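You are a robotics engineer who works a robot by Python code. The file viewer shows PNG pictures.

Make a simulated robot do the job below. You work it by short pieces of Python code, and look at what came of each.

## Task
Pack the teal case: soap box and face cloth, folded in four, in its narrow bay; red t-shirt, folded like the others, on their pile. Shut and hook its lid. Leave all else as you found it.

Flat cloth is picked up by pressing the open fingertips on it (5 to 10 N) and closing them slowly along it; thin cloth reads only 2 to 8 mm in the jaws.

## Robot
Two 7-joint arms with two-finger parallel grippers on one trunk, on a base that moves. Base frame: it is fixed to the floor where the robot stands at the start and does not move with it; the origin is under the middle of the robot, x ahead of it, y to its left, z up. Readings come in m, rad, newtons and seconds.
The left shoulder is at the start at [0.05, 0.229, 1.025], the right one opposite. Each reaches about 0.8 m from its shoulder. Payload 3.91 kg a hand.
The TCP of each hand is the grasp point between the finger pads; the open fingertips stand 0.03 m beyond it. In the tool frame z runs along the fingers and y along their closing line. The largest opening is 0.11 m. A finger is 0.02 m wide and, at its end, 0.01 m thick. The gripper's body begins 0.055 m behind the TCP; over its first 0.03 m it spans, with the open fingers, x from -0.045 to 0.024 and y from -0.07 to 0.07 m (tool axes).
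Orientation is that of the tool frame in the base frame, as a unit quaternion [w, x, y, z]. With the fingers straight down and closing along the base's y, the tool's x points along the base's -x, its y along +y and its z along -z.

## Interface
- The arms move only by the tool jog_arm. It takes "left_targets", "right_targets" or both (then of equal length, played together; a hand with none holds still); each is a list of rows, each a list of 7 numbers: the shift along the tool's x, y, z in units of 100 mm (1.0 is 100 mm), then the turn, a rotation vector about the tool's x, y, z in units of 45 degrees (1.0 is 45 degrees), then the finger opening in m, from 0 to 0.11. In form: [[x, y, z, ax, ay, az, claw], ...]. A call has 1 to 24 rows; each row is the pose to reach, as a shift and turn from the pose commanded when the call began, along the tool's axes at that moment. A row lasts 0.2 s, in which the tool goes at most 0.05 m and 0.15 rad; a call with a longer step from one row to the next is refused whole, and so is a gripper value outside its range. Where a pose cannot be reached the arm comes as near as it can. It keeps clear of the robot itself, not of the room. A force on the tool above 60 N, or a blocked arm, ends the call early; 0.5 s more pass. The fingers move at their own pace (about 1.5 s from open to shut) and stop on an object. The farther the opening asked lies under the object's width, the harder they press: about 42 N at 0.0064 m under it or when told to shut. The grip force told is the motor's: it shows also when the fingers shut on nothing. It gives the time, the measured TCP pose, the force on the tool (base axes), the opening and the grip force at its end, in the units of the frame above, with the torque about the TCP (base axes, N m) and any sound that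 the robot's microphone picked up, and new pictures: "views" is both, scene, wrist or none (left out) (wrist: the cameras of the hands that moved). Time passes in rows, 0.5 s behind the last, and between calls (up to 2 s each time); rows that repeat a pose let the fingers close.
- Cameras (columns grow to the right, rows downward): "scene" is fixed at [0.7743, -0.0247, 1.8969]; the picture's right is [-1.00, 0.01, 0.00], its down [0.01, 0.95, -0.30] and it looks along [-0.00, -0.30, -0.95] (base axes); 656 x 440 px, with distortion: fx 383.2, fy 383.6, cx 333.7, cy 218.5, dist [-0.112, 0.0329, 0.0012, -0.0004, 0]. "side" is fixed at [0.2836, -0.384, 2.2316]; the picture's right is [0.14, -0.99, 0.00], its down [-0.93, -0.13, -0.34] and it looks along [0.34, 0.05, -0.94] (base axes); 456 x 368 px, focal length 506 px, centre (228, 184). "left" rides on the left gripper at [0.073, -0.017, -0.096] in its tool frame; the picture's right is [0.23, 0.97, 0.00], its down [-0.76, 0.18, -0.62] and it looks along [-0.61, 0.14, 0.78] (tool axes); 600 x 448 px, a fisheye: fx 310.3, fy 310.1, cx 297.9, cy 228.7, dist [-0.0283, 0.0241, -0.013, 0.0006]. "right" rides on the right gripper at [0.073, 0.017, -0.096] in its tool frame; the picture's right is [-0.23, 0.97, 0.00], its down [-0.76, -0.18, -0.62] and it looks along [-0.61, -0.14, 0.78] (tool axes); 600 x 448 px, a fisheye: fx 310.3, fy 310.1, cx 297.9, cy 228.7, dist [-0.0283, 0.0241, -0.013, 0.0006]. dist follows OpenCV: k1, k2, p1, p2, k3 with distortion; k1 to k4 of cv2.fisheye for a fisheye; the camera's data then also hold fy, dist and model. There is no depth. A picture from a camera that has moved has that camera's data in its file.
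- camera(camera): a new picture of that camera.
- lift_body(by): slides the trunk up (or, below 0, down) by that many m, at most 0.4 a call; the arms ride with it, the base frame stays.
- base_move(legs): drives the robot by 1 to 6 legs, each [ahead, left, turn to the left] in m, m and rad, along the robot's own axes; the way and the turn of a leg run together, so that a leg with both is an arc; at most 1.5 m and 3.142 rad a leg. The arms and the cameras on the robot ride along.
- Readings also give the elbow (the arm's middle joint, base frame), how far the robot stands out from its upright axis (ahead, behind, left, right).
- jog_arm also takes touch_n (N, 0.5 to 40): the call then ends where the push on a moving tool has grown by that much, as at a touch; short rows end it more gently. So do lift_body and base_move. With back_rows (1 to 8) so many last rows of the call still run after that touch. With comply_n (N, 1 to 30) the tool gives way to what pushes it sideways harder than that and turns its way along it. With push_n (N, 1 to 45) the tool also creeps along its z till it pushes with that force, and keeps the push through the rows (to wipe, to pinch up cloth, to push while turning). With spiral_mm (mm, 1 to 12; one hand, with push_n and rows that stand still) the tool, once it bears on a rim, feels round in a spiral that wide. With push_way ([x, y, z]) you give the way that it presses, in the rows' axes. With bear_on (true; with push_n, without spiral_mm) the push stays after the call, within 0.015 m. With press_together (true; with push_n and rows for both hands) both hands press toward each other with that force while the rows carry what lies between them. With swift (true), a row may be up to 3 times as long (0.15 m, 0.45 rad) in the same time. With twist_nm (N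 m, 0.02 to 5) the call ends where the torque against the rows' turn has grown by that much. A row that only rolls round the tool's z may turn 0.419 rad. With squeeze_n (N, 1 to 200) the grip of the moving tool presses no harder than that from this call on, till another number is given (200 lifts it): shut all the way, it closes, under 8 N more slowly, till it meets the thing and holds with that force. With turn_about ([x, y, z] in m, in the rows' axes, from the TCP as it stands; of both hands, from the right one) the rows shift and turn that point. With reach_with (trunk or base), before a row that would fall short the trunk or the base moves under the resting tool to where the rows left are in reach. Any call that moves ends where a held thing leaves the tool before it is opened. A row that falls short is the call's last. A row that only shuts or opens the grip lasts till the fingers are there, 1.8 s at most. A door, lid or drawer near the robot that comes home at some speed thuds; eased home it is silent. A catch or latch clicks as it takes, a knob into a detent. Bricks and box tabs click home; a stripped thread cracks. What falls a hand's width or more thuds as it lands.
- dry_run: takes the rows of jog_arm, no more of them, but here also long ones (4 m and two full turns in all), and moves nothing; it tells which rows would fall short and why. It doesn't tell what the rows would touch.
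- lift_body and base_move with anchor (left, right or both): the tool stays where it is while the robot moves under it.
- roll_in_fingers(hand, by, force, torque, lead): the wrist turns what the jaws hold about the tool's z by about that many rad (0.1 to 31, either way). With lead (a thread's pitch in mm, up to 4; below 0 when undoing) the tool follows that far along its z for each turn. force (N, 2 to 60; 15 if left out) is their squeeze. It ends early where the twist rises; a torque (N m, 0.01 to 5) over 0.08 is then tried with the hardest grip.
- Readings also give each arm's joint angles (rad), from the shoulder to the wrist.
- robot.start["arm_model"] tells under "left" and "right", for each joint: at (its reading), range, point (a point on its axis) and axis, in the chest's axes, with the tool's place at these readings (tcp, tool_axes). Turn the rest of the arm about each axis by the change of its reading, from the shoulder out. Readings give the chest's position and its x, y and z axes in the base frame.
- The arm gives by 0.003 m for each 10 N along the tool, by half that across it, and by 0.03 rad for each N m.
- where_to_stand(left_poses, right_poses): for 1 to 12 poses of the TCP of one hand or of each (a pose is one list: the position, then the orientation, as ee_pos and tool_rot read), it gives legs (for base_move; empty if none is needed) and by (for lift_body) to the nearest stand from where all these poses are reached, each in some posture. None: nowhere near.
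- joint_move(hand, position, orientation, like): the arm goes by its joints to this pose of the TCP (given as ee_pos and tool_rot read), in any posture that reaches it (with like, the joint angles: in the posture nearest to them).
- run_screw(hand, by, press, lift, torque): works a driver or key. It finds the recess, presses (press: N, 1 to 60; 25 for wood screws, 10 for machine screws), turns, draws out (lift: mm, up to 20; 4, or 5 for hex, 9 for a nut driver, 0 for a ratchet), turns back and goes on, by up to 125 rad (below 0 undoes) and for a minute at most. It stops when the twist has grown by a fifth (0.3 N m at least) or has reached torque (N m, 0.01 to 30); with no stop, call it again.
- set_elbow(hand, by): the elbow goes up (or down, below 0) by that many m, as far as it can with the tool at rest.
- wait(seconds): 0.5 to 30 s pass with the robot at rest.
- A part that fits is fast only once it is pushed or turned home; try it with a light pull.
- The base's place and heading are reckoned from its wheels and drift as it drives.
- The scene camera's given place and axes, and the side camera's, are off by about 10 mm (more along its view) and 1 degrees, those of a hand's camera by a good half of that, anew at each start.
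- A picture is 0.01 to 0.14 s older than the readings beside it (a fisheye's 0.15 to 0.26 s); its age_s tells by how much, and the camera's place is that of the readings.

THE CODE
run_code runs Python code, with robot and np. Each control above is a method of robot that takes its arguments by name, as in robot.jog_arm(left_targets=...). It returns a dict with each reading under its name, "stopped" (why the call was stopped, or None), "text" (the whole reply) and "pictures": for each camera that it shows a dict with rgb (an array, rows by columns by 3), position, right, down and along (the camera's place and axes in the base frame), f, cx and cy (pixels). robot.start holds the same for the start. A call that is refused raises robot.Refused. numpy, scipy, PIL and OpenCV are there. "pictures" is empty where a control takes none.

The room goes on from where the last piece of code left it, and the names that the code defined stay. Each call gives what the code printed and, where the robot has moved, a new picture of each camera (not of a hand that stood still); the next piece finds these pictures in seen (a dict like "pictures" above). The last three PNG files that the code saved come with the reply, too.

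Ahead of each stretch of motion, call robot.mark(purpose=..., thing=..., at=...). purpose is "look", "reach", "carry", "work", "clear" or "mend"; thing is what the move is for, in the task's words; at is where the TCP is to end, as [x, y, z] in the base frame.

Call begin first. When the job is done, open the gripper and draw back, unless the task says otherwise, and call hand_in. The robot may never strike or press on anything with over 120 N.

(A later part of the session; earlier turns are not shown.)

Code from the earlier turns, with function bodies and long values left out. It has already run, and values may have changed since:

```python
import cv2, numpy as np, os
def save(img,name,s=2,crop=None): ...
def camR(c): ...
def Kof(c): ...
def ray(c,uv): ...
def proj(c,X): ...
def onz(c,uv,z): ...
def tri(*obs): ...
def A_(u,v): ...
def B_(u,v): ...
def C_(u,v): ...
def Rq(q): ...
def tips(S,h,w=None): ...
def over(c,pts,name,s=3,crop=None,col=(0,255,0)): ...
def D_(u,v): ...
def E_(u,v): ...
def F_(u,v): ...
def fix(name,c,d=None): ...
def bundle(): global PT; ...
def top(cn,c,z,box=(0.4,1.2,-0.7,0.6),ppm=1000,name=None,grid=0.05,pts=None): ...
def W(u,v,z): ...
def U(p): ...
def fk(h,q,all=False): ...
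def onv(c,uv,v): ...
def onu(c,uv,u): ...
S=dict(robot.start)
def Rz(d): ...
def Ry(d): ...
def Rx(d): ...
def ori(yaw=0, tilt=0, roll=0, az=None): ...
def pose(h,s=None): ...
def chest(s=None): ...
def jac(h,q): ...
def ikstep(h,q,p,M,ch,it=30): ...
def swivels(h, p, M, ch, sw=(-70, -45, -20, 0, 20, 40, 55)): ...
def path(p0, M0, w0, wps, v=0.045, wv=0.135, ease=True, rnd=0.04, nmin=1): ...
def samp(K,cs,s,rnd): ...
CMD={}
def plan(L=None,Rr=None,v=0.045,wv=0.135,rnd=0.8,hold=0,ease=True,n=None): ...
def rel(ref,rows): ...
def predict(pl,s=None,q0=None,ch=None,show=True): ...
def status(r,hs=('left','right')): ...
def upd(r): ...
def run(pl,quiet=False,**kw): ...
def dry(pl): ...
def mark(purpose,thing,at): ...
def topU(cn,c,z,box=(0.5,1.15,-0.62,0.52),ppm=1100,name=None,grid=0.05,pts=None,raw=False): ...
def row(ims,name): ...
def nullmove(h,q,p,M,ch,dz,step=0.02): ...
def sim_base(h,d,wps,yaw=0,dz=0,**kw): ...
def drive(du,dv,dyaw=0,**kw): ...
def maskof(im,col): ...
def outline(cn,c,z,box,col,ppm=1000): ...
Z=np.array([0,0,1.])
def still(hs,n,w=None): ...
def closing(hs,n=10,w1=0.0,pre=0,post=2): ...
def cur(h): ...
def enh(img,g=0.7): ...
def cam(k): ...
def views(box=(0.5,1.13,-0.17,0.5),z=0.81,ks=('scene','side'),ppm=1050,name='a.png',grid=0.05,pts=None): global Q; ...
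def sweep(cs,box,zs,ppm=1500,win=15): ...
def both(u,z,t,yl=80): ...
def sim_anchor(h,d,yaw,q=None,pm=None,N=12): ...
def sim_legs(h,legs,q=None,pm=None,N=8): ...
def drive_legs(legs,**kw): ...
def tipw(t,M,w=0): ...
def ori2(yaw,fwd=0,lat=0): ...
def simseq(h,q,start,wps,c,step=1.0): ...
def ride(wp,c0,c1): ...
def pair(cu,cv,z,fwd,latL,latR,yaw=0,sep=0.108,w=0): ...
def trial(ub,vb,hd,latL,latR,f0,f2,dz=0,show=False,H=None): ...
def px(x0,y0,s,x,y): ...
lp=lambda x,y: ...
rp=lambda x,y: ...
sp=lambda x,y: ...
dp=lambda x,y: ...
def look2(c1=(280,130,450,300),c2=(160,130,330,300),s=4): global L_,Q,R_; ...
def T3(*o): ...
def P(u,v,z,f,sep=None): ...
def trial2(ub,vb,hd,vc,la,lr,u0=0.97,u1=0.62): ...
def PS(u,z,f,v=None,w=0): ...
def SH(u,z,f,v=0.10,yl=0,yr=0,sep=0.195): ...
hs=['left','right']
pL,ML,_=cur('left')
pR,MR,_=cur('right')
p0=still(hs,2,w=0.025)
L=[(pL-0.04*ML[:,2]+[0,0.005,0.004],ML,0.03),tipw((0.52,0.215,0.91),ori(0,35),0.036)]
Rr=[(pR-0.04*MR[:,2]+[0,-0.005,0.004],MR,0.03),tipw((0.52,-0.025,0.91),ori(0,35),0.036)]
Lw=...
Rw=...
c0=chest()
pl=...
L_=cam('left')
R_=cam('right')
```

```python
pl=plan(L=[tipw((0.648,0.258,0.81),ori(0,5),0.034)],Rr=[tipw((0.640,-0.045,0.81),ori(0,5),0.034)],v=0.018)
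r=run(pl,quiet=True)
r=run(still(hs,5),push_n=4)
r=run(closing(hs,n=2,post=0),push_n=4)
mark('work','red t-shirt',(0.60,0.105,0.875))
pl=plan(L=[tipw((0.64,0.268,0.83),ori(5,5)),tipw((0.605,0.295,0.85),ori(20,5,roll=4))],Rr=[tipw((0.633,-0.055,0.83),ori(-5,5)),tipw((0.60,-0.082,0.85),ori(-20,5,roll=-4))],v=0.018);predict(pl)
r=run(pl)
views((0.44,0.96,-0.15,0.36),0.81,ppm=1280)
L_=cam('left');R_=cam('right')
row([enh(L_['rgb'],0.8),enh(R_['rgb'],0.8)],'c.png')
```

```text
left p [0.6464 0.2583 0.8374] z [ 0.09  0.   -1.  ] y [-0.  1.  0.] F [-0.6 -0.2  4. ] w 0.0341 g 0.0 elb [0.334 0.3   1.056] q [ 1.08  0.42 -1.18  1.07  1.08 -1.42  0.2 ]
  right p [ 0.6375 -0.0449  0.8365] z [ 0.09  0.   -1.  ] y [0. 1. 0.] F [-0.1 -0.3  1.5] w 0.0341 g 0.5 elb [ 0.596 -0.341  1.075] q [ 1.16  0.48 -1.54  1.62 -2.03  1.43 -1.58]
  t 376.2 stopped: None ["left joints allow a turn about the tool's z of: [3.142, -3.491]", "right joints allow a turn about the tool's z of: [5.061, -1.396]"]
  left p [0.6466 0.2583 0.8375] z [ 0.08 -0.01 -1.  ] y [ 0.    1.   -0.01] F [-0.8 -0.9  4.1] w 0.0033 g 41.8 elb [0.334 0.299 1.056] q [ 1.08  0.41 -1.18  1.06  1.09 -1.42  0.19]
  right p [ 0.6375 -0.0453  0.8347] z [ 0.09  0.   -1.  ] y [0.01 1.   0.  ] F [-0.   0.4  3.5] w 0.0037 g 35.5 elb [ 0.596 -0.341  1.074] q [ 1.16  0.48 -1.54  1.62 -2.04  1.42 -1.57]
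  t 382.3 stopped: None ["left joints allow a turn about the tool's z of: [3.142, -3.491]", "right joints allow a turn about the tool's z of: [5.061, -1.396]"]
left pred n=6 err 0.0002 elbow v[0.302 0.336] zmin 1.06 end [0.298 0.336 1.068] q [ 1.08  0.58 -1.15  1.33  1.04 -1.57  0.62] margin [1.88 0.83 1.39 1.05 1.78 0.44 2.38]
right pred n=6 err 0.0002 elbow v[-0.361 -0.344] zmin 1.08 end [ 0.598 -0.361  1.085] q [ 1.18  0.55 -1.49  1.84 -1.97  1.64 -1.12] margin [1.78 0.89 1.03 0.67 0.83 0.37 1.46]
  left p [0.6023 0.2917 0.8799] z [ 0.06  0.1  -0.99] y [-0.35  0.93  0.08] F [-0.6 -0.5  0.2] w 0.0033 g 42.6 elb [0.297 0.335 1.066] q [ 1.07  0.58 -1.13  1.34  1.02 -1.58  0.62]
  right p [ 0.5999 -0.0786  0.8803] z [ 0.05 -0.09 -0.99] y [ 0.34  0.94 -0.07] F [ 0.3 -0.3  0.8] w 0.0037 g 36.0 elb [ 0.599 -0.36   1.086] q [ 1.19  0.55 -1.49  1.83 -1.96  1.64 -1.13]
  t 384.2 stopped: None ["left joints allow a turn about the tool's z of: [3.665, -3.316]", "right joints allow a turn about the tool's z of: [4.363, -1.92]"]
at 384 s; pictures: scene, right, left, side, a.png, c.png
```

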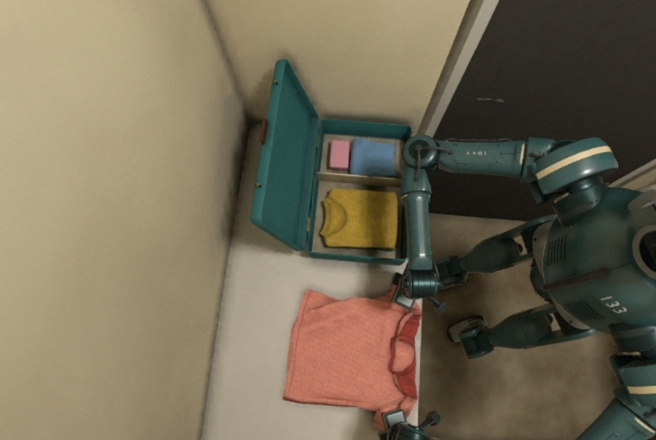

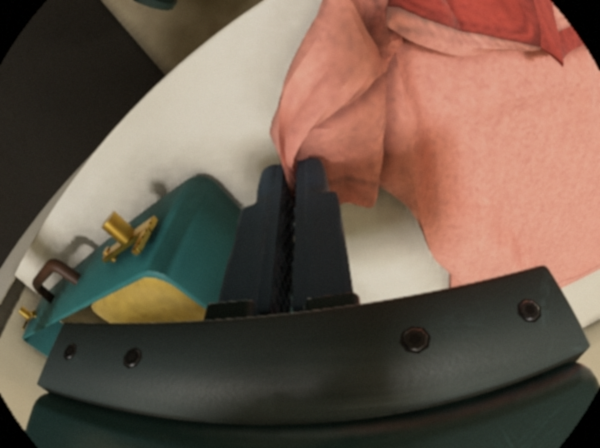

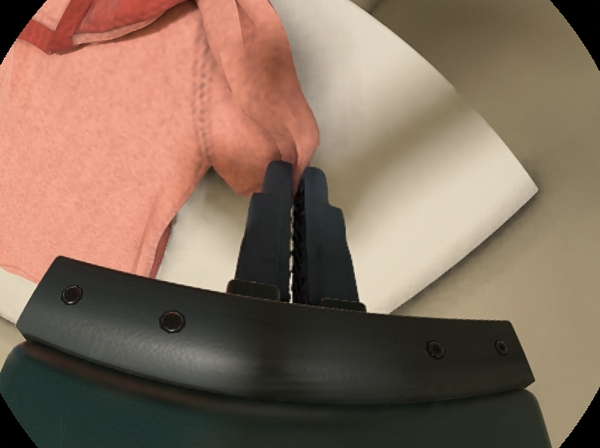

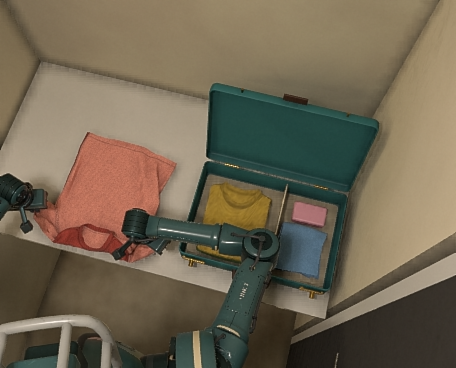

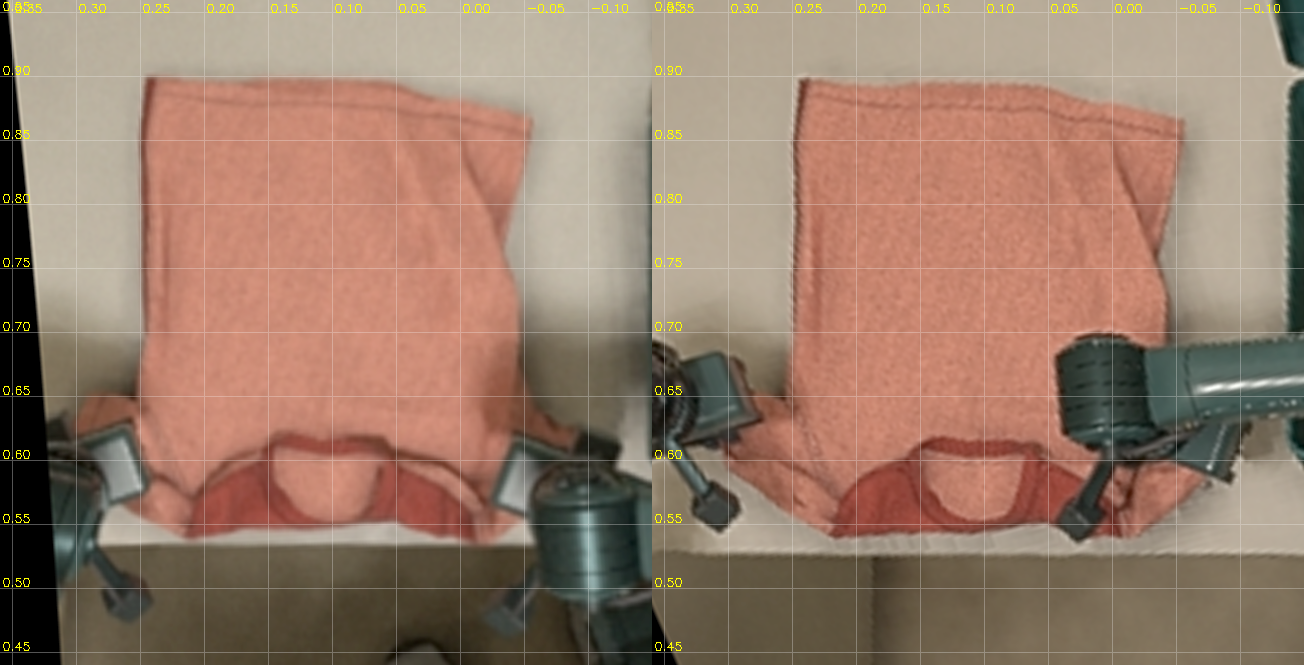

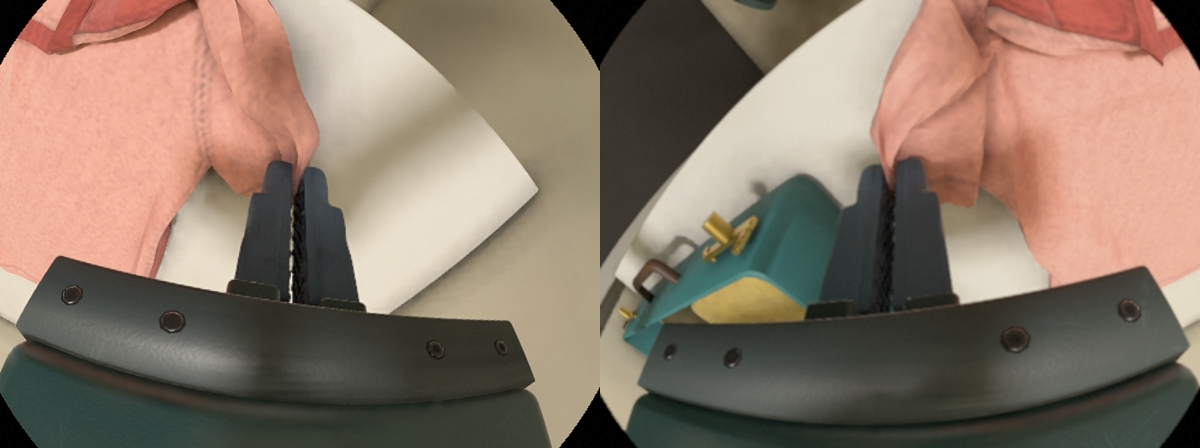

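```python
mark('work','red t-shirt',(0.535,0.105,0.895))
pl=plan(L=[tipw((0.56,0.315,0.865),ori(30,15,az=0)),tipw((0.54,0.335,0.868),ori(38,25,az=0))],Rr=[tipw((0.56,-0.10,0.865),ori(-30,15,az=0)),tipw((0.54,-0.118,0.868),ori(-38,25,az=0))],v=0.015,wv=0.1);predict(pl)
r=run(pl,touch_n=1.6)
views((0.44,0.96,-0.15,0.36),0.81,ppm=1280)
L_=cam('left');R_=cam('right')
row([enh(L_['rgb'],0.8),enh(R_['rgb'],0.8)],'c.png')
```

```text
left pred n=8 err 0.0000 elbow v[0.341 0.389] zmin 1.06 end [0.151 0.389 1.072] q [ 0.75  1.04 -0.91  1.81  1.07 -1.16  0.93] margin [1.9  1.02 1.45 0.7  1.77 0.45 2.07]
right pred n=8 err 0.0000 elbow v[-0.388 -0.365] zmin 1.07 end [ 0.587 -0.384  1.065] q [ 1.09  0.61 -1.62  2.34 -2.46  1.83 -0.42] margin [1.79 0.97 0.95 0.18 0.4  0.18 1.93]
  left p [0.5267 0.3341 0.8955] z [ 0.42  0.   -0.91] y [-0.56  0.79 -0.26] F [-0.  -0.9  0.3] w 0.0033 g 42.2 elb [0.151 0.389 1.071] q [ 0.75  1.04 -0.9   1.82  1.07 -1.16  0.93]
  right p [ 0.5291 -0.1176  0.8961] z [ 0.42  0.01 -0.91] y [0.56 0.79 0.26] F [0.  0.7 0.8] w 0.0037 g 35.5 elb [ 0.592 -0.383  1.079] q [ 1.16  0.62 -1.67  2.34 -2.42  1.78 -0.4 ]
  t 388.4 stopped: None ["left joints allow a turn about the tool's z of: [4.014, -3.316]", "right joints allow a turn about the tool's z of: [3.665, -3.316]"]
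at 390 s; pictures: scene, right, left, side, a.png, c.png
```

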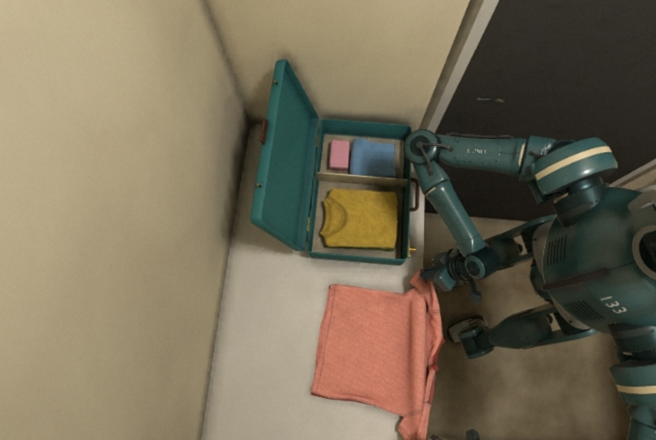

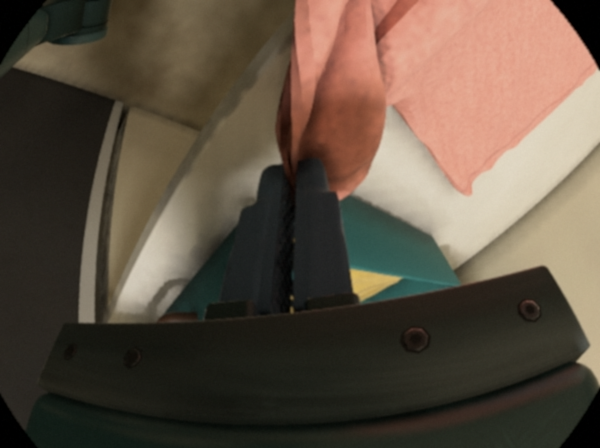

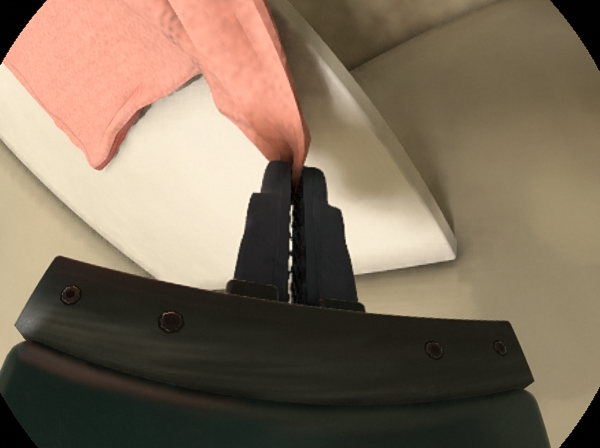

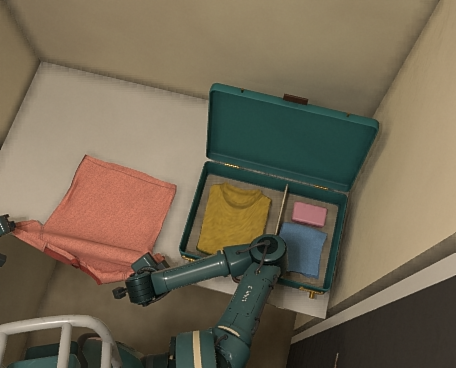

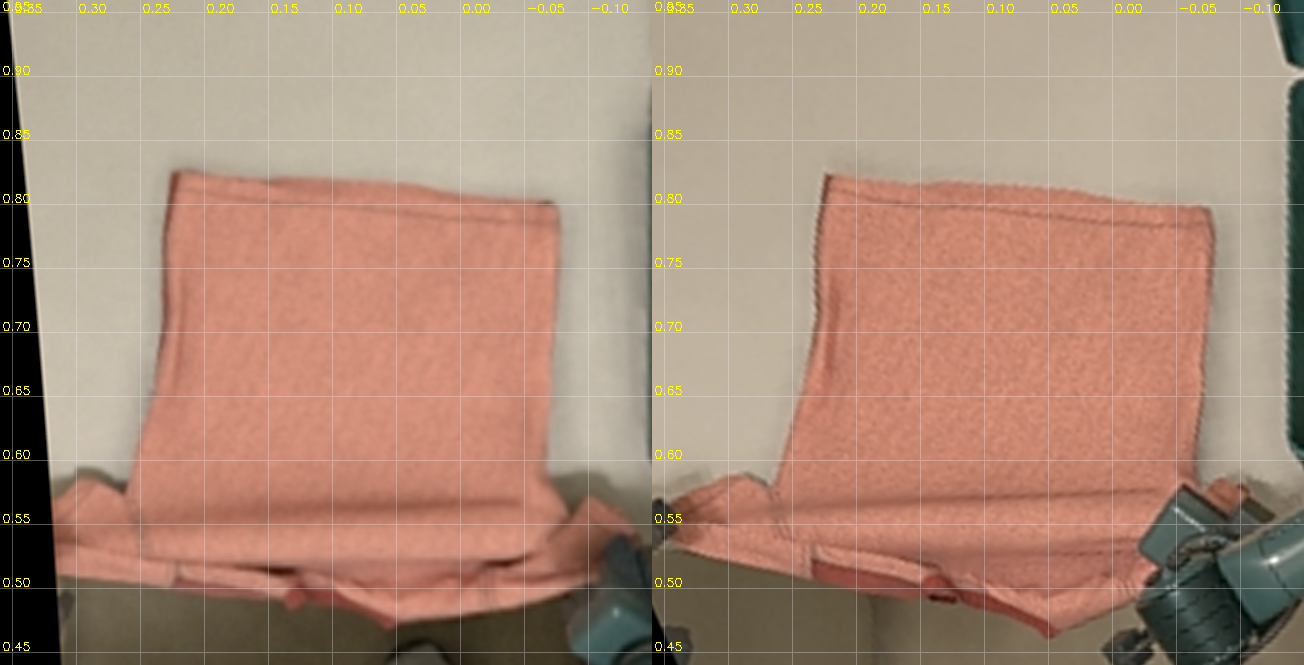

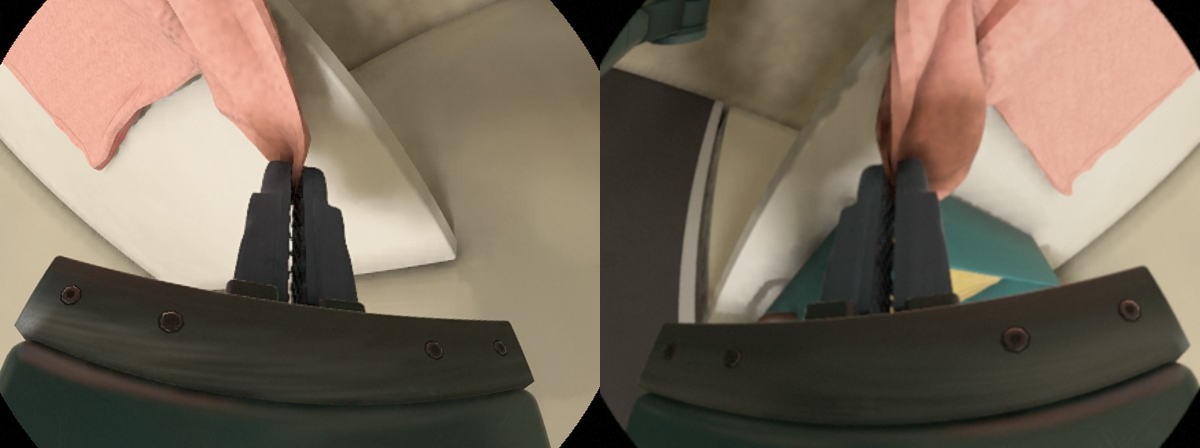

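```python
c0=chest()
def TT(u,z,f,v=0.125,span=0.445,y=30): return {'left':tipw((u,v+span/2,z),ori(y,f,az=0)),'right':tipw((u,v-span/2,z),ori(-y,f,az=0))}
up=[TT(0.62,0.98,30,0.115,y=35),TT(0.72,1.10,35,0.12)]
lay=[TT(0.82,1.165,45),TT(0.97,1.16,55),TT(0.885,1.12,48),TT(0.82,1.05,40),TT(0.76,0.985,32),TT(0.70,0.925,25),TT(0.63,0.86,18),TT(0.575,0.818,12)]
for ub,vb,hd in[(0.24,-0.14,5),(0.24,-0.16,5),(0.26,-0.15,10),(0.25,-0.17,10),(0.27,-0.15,0)]:
    c1=(np.array([ub,vb,c0[0][2]]),Rz(hd))
    for h in hs:
        q=np.array(S[h+'_joint angles']);q,E1,e1,m1=simseq(h,q,cur(h),[w[h] for w in up],c0)
        pm=up[-1][h][:2];E2=[]
        for f in np.arange(1,7)/6:
            c=(c0[0]+f*(c1[0]-c0[0]),Rz(f*(hd-22.2))@c0[1]);q,e2,pts=ikstep(h,q,*pm,c);E2.append(pts[3][1])
        q,E3,e3,m3=simseq(h,q,up[-1][h],[w[h] for w in lay],c1)
        print((ub,vb,hd),h,round(max(e1,e2,e3),4),'elb',E1[:,1].min().round(2),E1[:,1].max().round(2),np.round([min(E2),max(E2)],2),E3[:,1].min().round(3),E3[:,1].max().round(3),m3.round(2))
```

```text
(0.24, -0.14, 5) left 0.0001 elb 0.34 0.39 [0.36 0.4 ] 0.302 0.402 [1.54 1.03 1.69 0.64 1.55 0.58 2.16]
(0.24, -0.14, 5) right 0.0001 elb -0.4 -0.38 [-0.4  -0.39] -0.398 -0.352 [1.21 0.51 0.88 0.57 0.52 0.24 1.52]
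(0.24, -0.16, 5) left 0.0001 elb 0.34 0.39 [0.35 0.38] 0.281 0.383 [1.53 1.02 1.71 0.7  1.5  0.59 2.24]
(0.24, -0.16, 5) right 0.0001 elb -0.4 -0.38 [-0.4  -0.39] -0.398 -0.351 [1.21 0.45 0.88 0.63 0.53 0.25 1.52]
(0.26, -0.15, 10) left 0.0001 elb 0.34 0.39 [0.36 0.39] 0.294 0.391 [1.53 1.01 1.7  0.67 1.59 0.56 2.23]
(0.26, -0.15, 10) right 0.0001 elb -0.4 -0.38 [-0.39 -0.39] -0.397 -0.371 [1.21 0.65 0.87 0.49 0.51 0.16 1.62]
(0.25, -0.17, 10) left 0.0002 elb 0.34 0.39 [0.35 0.36] 0.261 0.37 [1.46 0.96 1.72 0.62 1.55 0.57 2.31]
(0.25, -0.17, 10) right 0.0001 elb -0.4 -0.38 [-0.39 -0.39] -0.398 -0.367 [1.2  0.57 0.89 0.58 0.51 0.18 1.6 ]
(0.27, -0.15, 0) left 0.0001 elb 0.34 0.39 [0.36 0.39] 0.322 0.389 [1.36 0.76 1.59 0.55 1.36 0.63 2.14]
(0.27, -0.15, 0) right 0.0001 elb -0.4 -0.38 [-0.4  -0.39] -0.398 -0.358 [1.2  0.4  0.84 0.59 0.53 0.23 1.56]
at 390 s; pictures: none, as the robot has not moved
```

```python
mark('mend','red t-shirt',(0.945,0.125,1.177))
pl=plan(L=[w['left'] for w in up],Rr=[w['right'] for w in up],v=0.04);r=run(pl,quiet=True)
r=drive(0.086,-0.02,-12.2,anchor='both')
pl=plan(L=[w['left'] for w in lay[:2]],Rr=[w['right'] for w in lay[:2]],v=0.035,hold=1);predict(pl);dry(pl)
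if not r['stopped']: r=run(pl)
look2((170,230,380,440),(10,10,220,220),3.3)
row([enh(L_['rgb'],0.8),enh(R_['rgb'],0.8)],'c.png')
```

```text
base [ 0.259 -0.149  1.188] head 10.1 None
left pred n=10 err 0.0001 elbow v[0.271 0.385] zmin 1.15 end [0.517 0.271 1.185] q [ 1.51  0.51 -0.74  0.63  1.06 -1.02  0.28] margin [1.46 0.91 1.82 0.6  1.55 0.57 2.27]
right pred n=10 err 0.0000 elbow v[-0.393 -0.362] zmin 1.24 end [ 0.654 -0.362  1.241] q [ 1.74  0.23 -1.52  1.2  -2.33  1.33 -1.41] margin [1.17 0.63 1.05 0.59 0.53 0.18 1.59]
left dry: every row is in reach
right dry: every row is in reach
  left p [0.9453 0.3479 1.1772] z [ 0.82  0.   -0.57] y [-0.29  0.87 -0.41] F [-0.2 -0.5  0.5] w 0.0033 g 42.2 elb [0.518 0.27  1.183] q [ 1.5   0.5  -0.71  0.63  1.04 -1.03  0.28]
  right p [ 0.9458 -0.0982  1.1771] z [ 0.82  0.   -0.58] y [0.29 0.87 0.41] F [0.2 0.  0.5] w 0.0037 g 35.8 elb [ 0.651 -0.363  1.258] q [ 1.81  0.23 -1.63  1.2  -2.25  1.28 -1.37]
  t 398.0 stopped: None ["left joints allow a turn about the tool's z of: [3.316, -2.793]", "right joints allow a turn about the tool's z of: [4.712, -1.745]"]
at 399 s; pictures: scene, right, left, side, a.png, c.png
```

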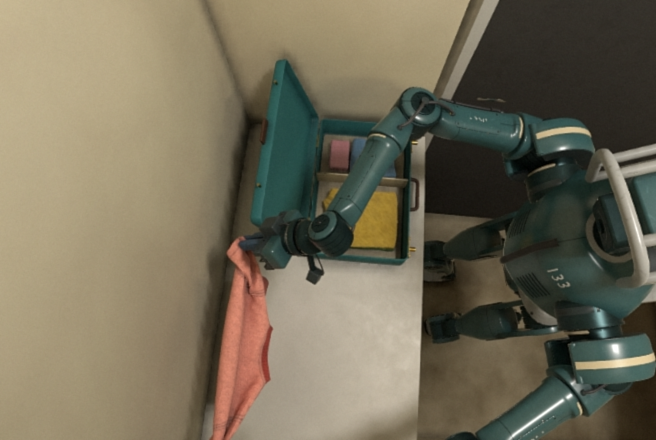

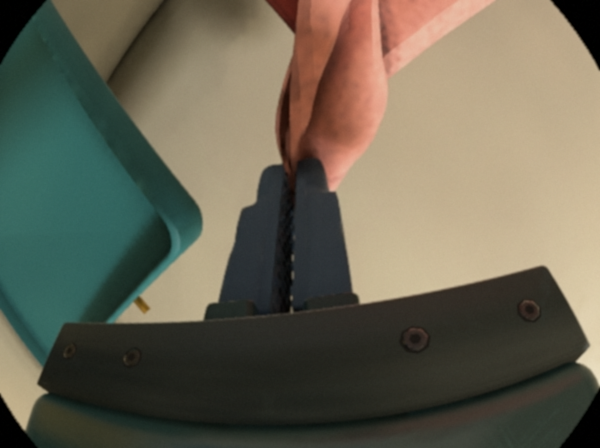

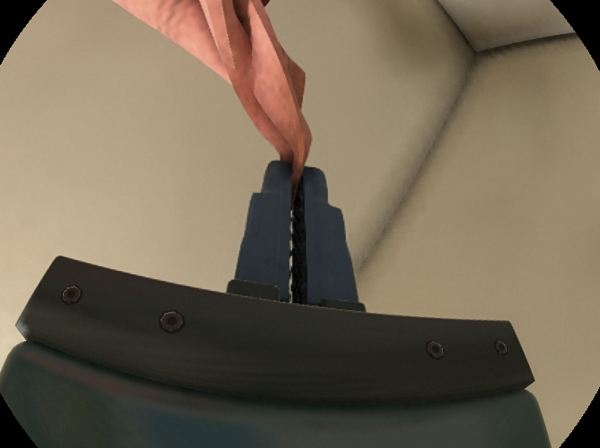

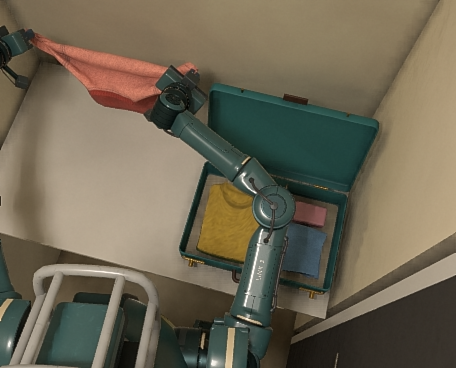

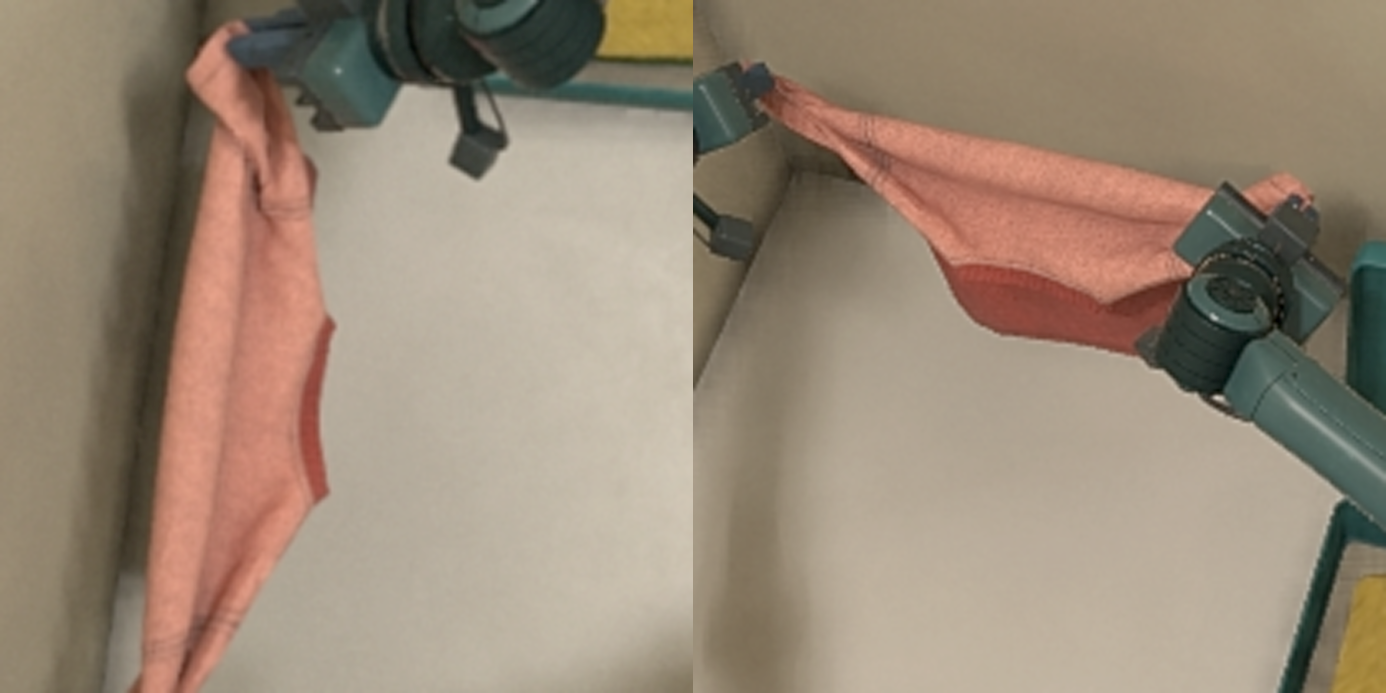

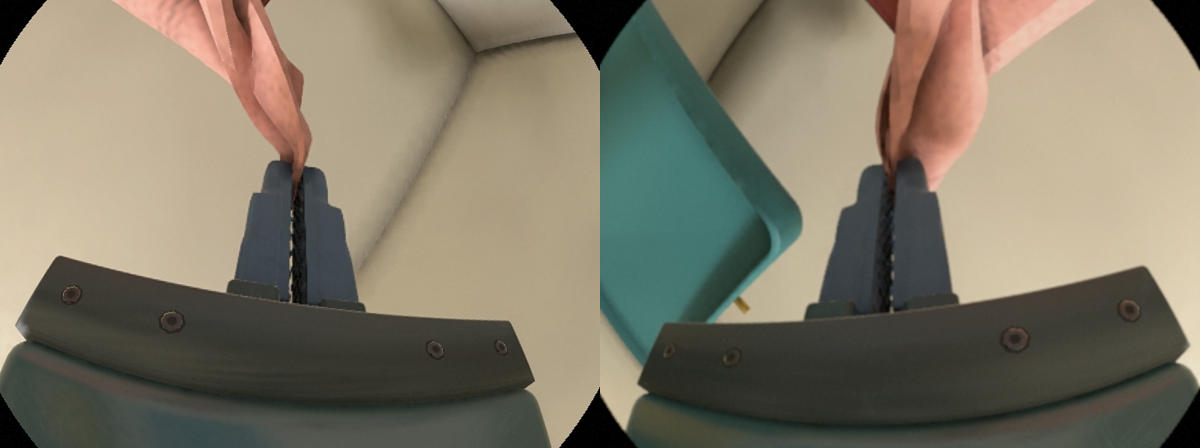

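```python
rows=[TT(0.89,1.12,48),TT(0.828,1.052,41),TT(0.778,0.99,34),TT(0.735,0.94,28),TT(0.705,0.908,24),TT(0.695,0.898,23)]
pl2={h:[w[h] for w in rows] for h in hs};predict(pl2)
mark('mend','red t-shirt',(0.683,0.125,0.926))
r=run(pl2,swift=True)
views((0.5,1.08,-0.15,0.38),0.805,ppm=1230)
```

```text
left pred n=6 err 0.0001 elbow v[0.327 0.380] zmin 1.10 end [0.31  0.38  1.099] q [ 0.7   1.19 -0.74  1.67  1.21 -1.2   0.71] margin [1.68 1.16 1.83 0.84 1.65 0.75 2.29]
right pred n=6 err 0.0002 elbow v[-0.397 -0.388] zmin 1.15 end [ 0.655 -0.391  1.147] q [ 1.45  0.32 -1.73  1.91 -2.14  1.52 -0.79] margin [1.17 0.71 0.84 0.6  0.68 0.47 1.8 ]
  left p [0.683  0.3477 0.9249] z [ 0.39 -0.   -0.92] y [-0.46  0.87 -0.2 ] F [-0.  -0.5  0.4] w 0.0033 g 41.9 elb [0.309 0.383 1.107] q [ 0.74  1.21 -0.81  1.67  1.23 -1.17  0.72]
  right p [ 0.6834 -0.0981  0.9256] z [ 0.39  0.   -0.92] y [0.46 0.86 0.2 ] F [0.2 0.4 0.8] w 0.0037 g 35.1 elb [ 0.656 -0.391  1.149] q [ 1.45  0.32 -1.74  1.92 -2.14  1.52 -0.78]
  t 401.7 stopped: None ["left joints allow a turn about the tool's z of: [3.665, -2.269]", "right joints allow a turn about the tool's z of: [4.363, -2.443]"]
at 402 s; pictures: scene, right, left, side, a.png
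```

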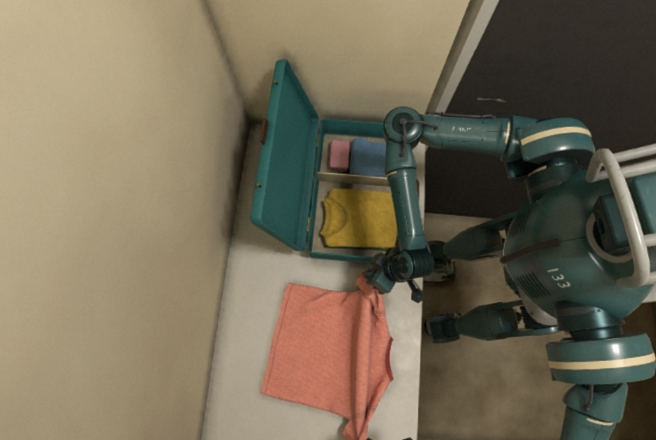

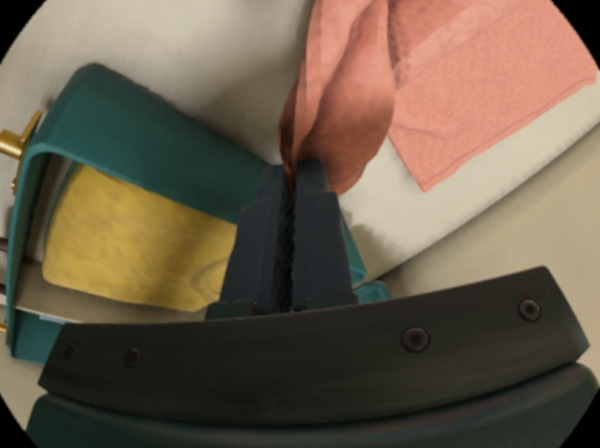

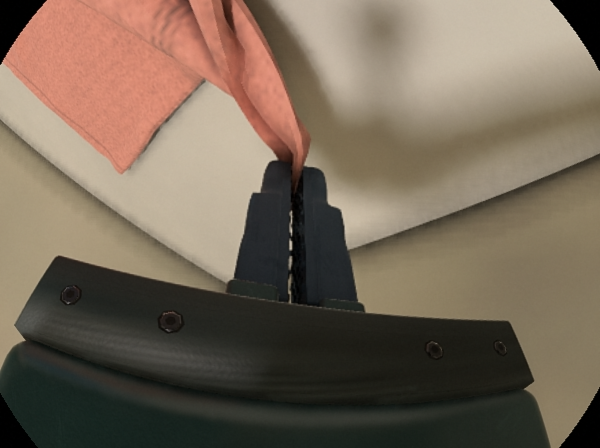

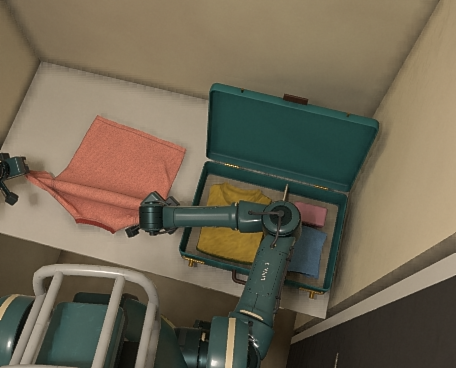

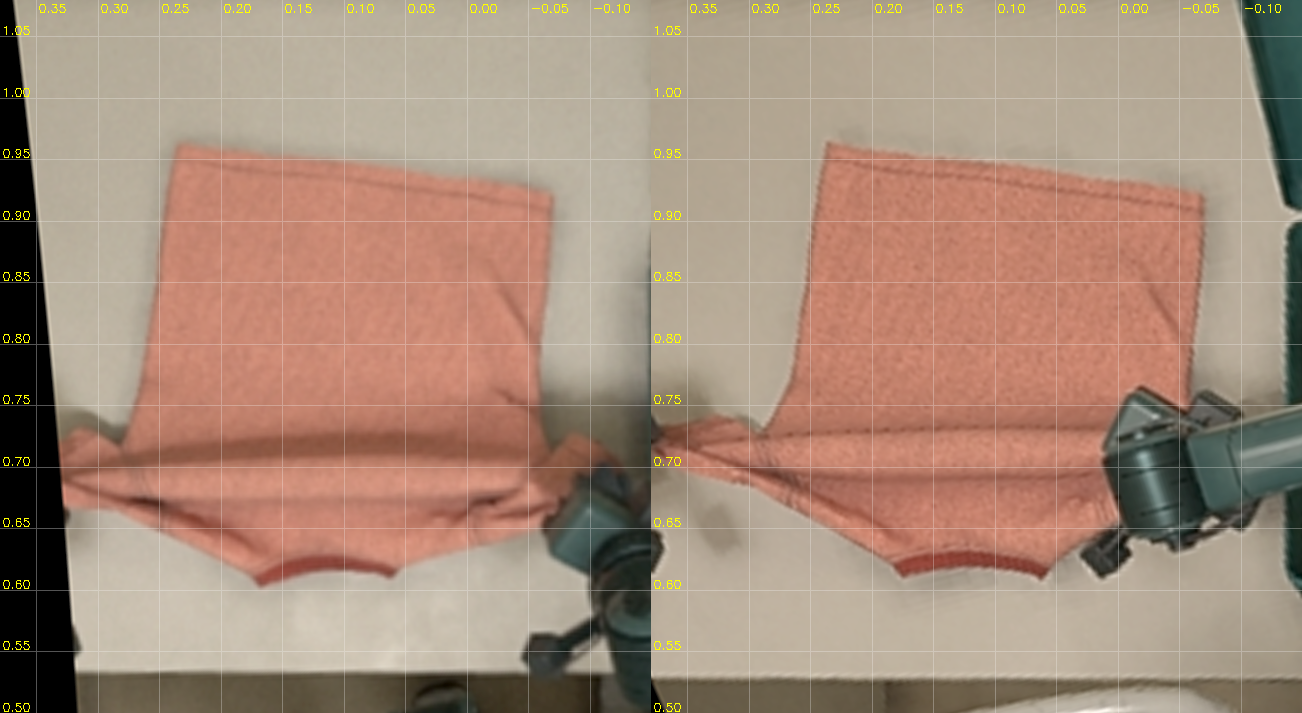

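```python
A0=np.array([0.625,0.122,0]);ang=-7;EL=Rz(ang)@np.array([0,1,0.]);EA=Rz(ang)@np.array([1,0,0.])
def SP(a,s,z): return A0+a*EA+s*EL+z*Z
pl=plan(L=[tipw(SP(0.03,0.222,0.855),ori(27,14,az=0)),tipw(SP(0,0.22,0.818),ori(23,8,az=0))],Rr=[tipw(SP(0.04,-0.222,0.858),ori(-33,14,az=0)),tipw(SP(0,-0.22,0.824),ori(-35,8,az=0))],v=0.022);predict(pl)
mark('work','red t-shirt',(0.62,0.122,0.85))
r=run(pl,touch_n=5) if False else run(pl)
views((0.48,1.02,-0.15,0.38),0.805,ppm=1230)
Lf=[tipw(SP(0.002,0.195,0.875),ori(16,6,roll=4)),tipw(SP(0.004,0.13,0.915),ori(6,5,roll=6)),tipw(SP(0.005,0.06,0.92),ori(-3,5,roll=9)),tipw(SP(0.005,-0.01,0.885),ori(-10,5,roll=12)),tipw(SP(0.005,-0.048,0.828),ori(-17,5,roll=15))]
pl=plan(L=Lf,v=0.022,rnd=0.6);predict(pl);dry(pl);print(Lf[-1][0],cur('right')[0])
```

```text
left pred n=7 err 0.0002 elbow v[0.373 0.381] zmin 1.08 end [0.326 0.373 1.084] q [ 0.72  1.12 -0.91  1.56  1.21 -1.3   0.58] margin [1.87 1.37 1.65 0.85 1.64 0.71 2.29]
right pred n=7 err 0.0001 elbow v[-0.392 -0.383] zmin 1.09 end [ 0.643 -0.383  1.092] q [ 1.26  0.29 -1.77  1.95 -2.09  1.47 -0.62] margin [1.53 0.69 0.8  0.55 0.73 0.49 2.23]
  left p [0.6476 0.3401 0.8471] z [ 0.14  0.   -0.99] y [-0.39  0.92 -0.06] F [ 0.2 -0.4  0.8] w 0.0033 g 41.9 elb [0.326 0.372 1.083] q [ 0.71  1.12 -0.9   1.57  1.21 -1.29  0.58]
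  right p [ 0.5941 -0.0966  0.8538] z [ 0.14 -0.   -0.99] y [0.57 0.82 0.08] F [0.5 0.3 1. ] w 0.0037 g 35.2 elb [ 0.643 -0.384  1.093] q [ 1.26  0.29 -1.76  1.95 -2.08  1.47 -0.62]
  t 404.5 stopped: None ["left joints allow a turn about the tool's z of: [3.491, -2.443]", "right joints allow a turn about the tool's z of: [4.189, -2.618]"]
left pred n=18 err 0.0001 elbow v[0.285 0.373] zmin 1.02 end [0.44  0.285 1.023] q [ 0.87  0.63 -1.29  2.02  0.76 -1.79  0.78] margin [1.88 1.03 1.28 0.44 1.67 0.16 2.2 ]
left dry: every row is in reach
[0.6194 0.0671 0.8569] [ 0.594  -0.0964  0.8537]
at 405 s; pictures: scene, right, left, side, a.png
```

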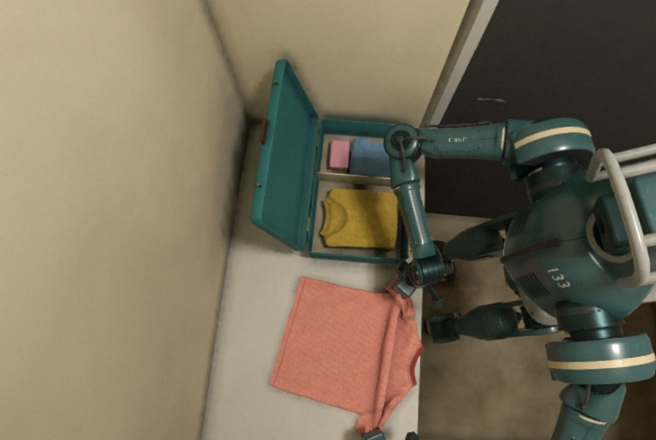

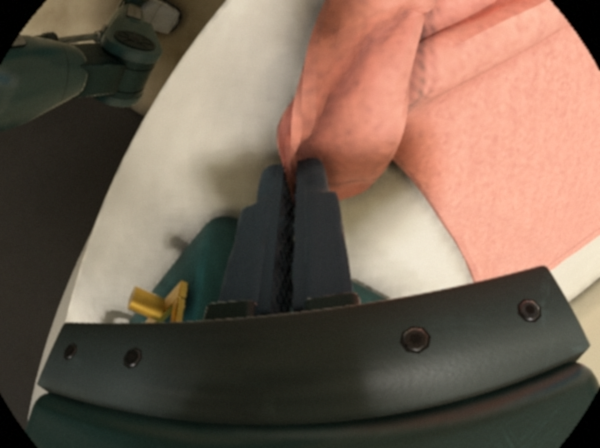

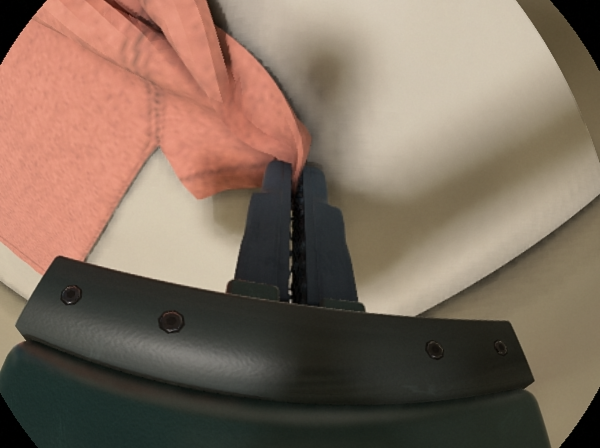

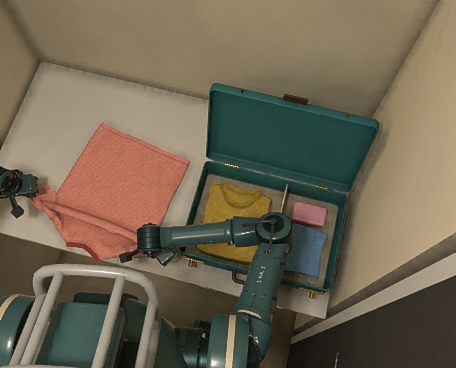

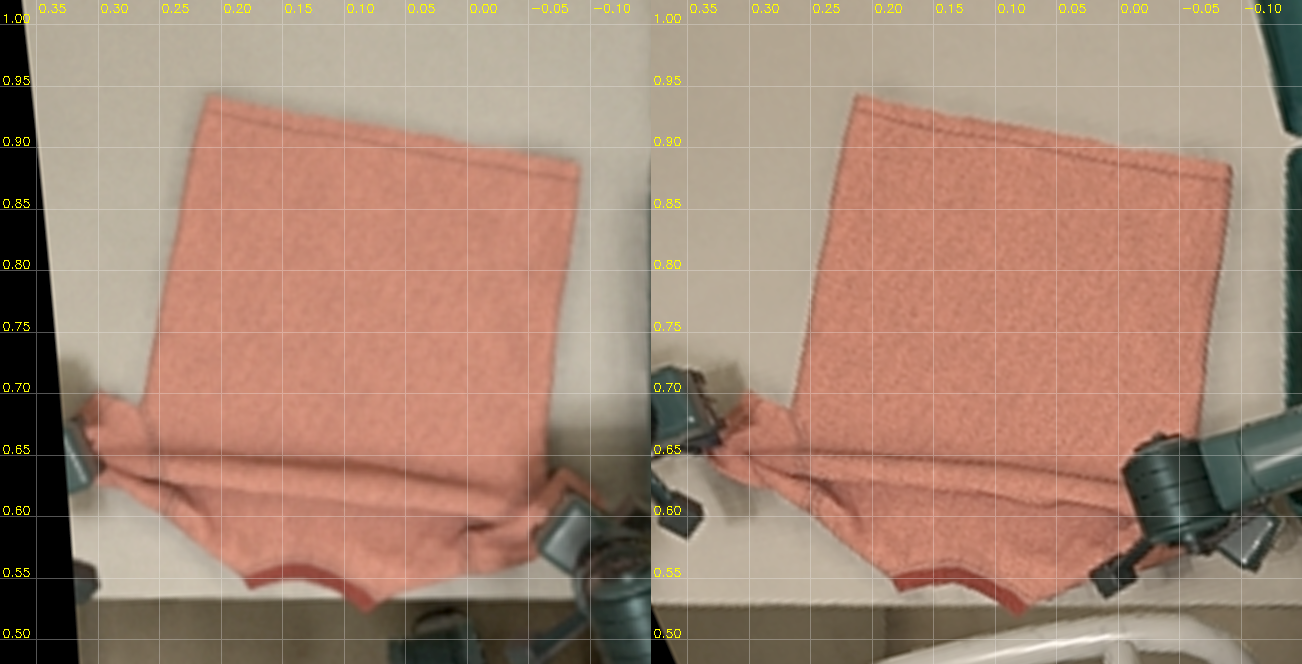

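```python
A0=np.array([0.622,0.113,0]);ang=-10;EL=Rz(ang)@np.array([0,1,0.]);EA=Rz(ang)@np.array([1,0,0.])
pl=plan(L=[tipw(SP(-0.012,0.213,0.816),ori(20,6,az=0))],Rr=[tipw(SP(0.0,-0.198,0.83),ori(-35,6,az=0,roll=4))],v=0.012,hold=1)
r=run(pl,quiet=True)
views((0.48,1.02,-0.15,0.38),0.805,ppm=1230,name='b.png')
Lf=[tipw(SP(-0.008,0.19,0.87),ori(14,6,roll=3)),tipw(SP(-0.004,0.135,0.912),ori(2,5,roll=5)),tipw(SP(0.0,0.065,0.92),ori(-10,5,roll=6)),tipw(SP(0.0,-0.005,0.885),ori(-20,5,roll=7)),tipw(SP(0.0,-0.042,0.83),ori(-28,5,roll=7))]
pl=plan(L=Lf,v=0.022,rnd=0.6);predict(pl);dry(pl)
mark('work','red t-shirt',Lf[-1][0])
r=run(pl)
views((0.48,1.02,-0.15,0.38),0.805,ppm=1230)
L_=cam('left');R_=cam('right')
row([enh(L_['rgb'],0.8),enh(R_['rgb'],0.8)],'c.png')
```

```text
left pred n=17 err 0.0001 elbow v[0.306 0.372] zmin 1.03 end [0.418 0.306 1.028] q [ 0.84  0.72 -1.22  2.06  0.87 -1.66  0.54] margin [1.89 1.12 1.35 0.41 1.68 0.25 2.4 ]
left dry: every row is in reach
  left p [0.6111 0.0696 0.8589] z [ 0.14  0.07 -0.99] y [0.46 0.88 0.12] F [-0.2 -0.2  0.4] w 0.0031 g 41.6 elb [0.419 0.306 1.027] q [ 0.84  0.72 -1.22  2.06  0.87 -1.66  0.54]
  t 409.4 stopped: None ["left joints allow a turn about the tool's z of: [3.84, -2.967]"]
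at 409 s; pictures: scene, right, left, side, b.png, a.png, c.png
```

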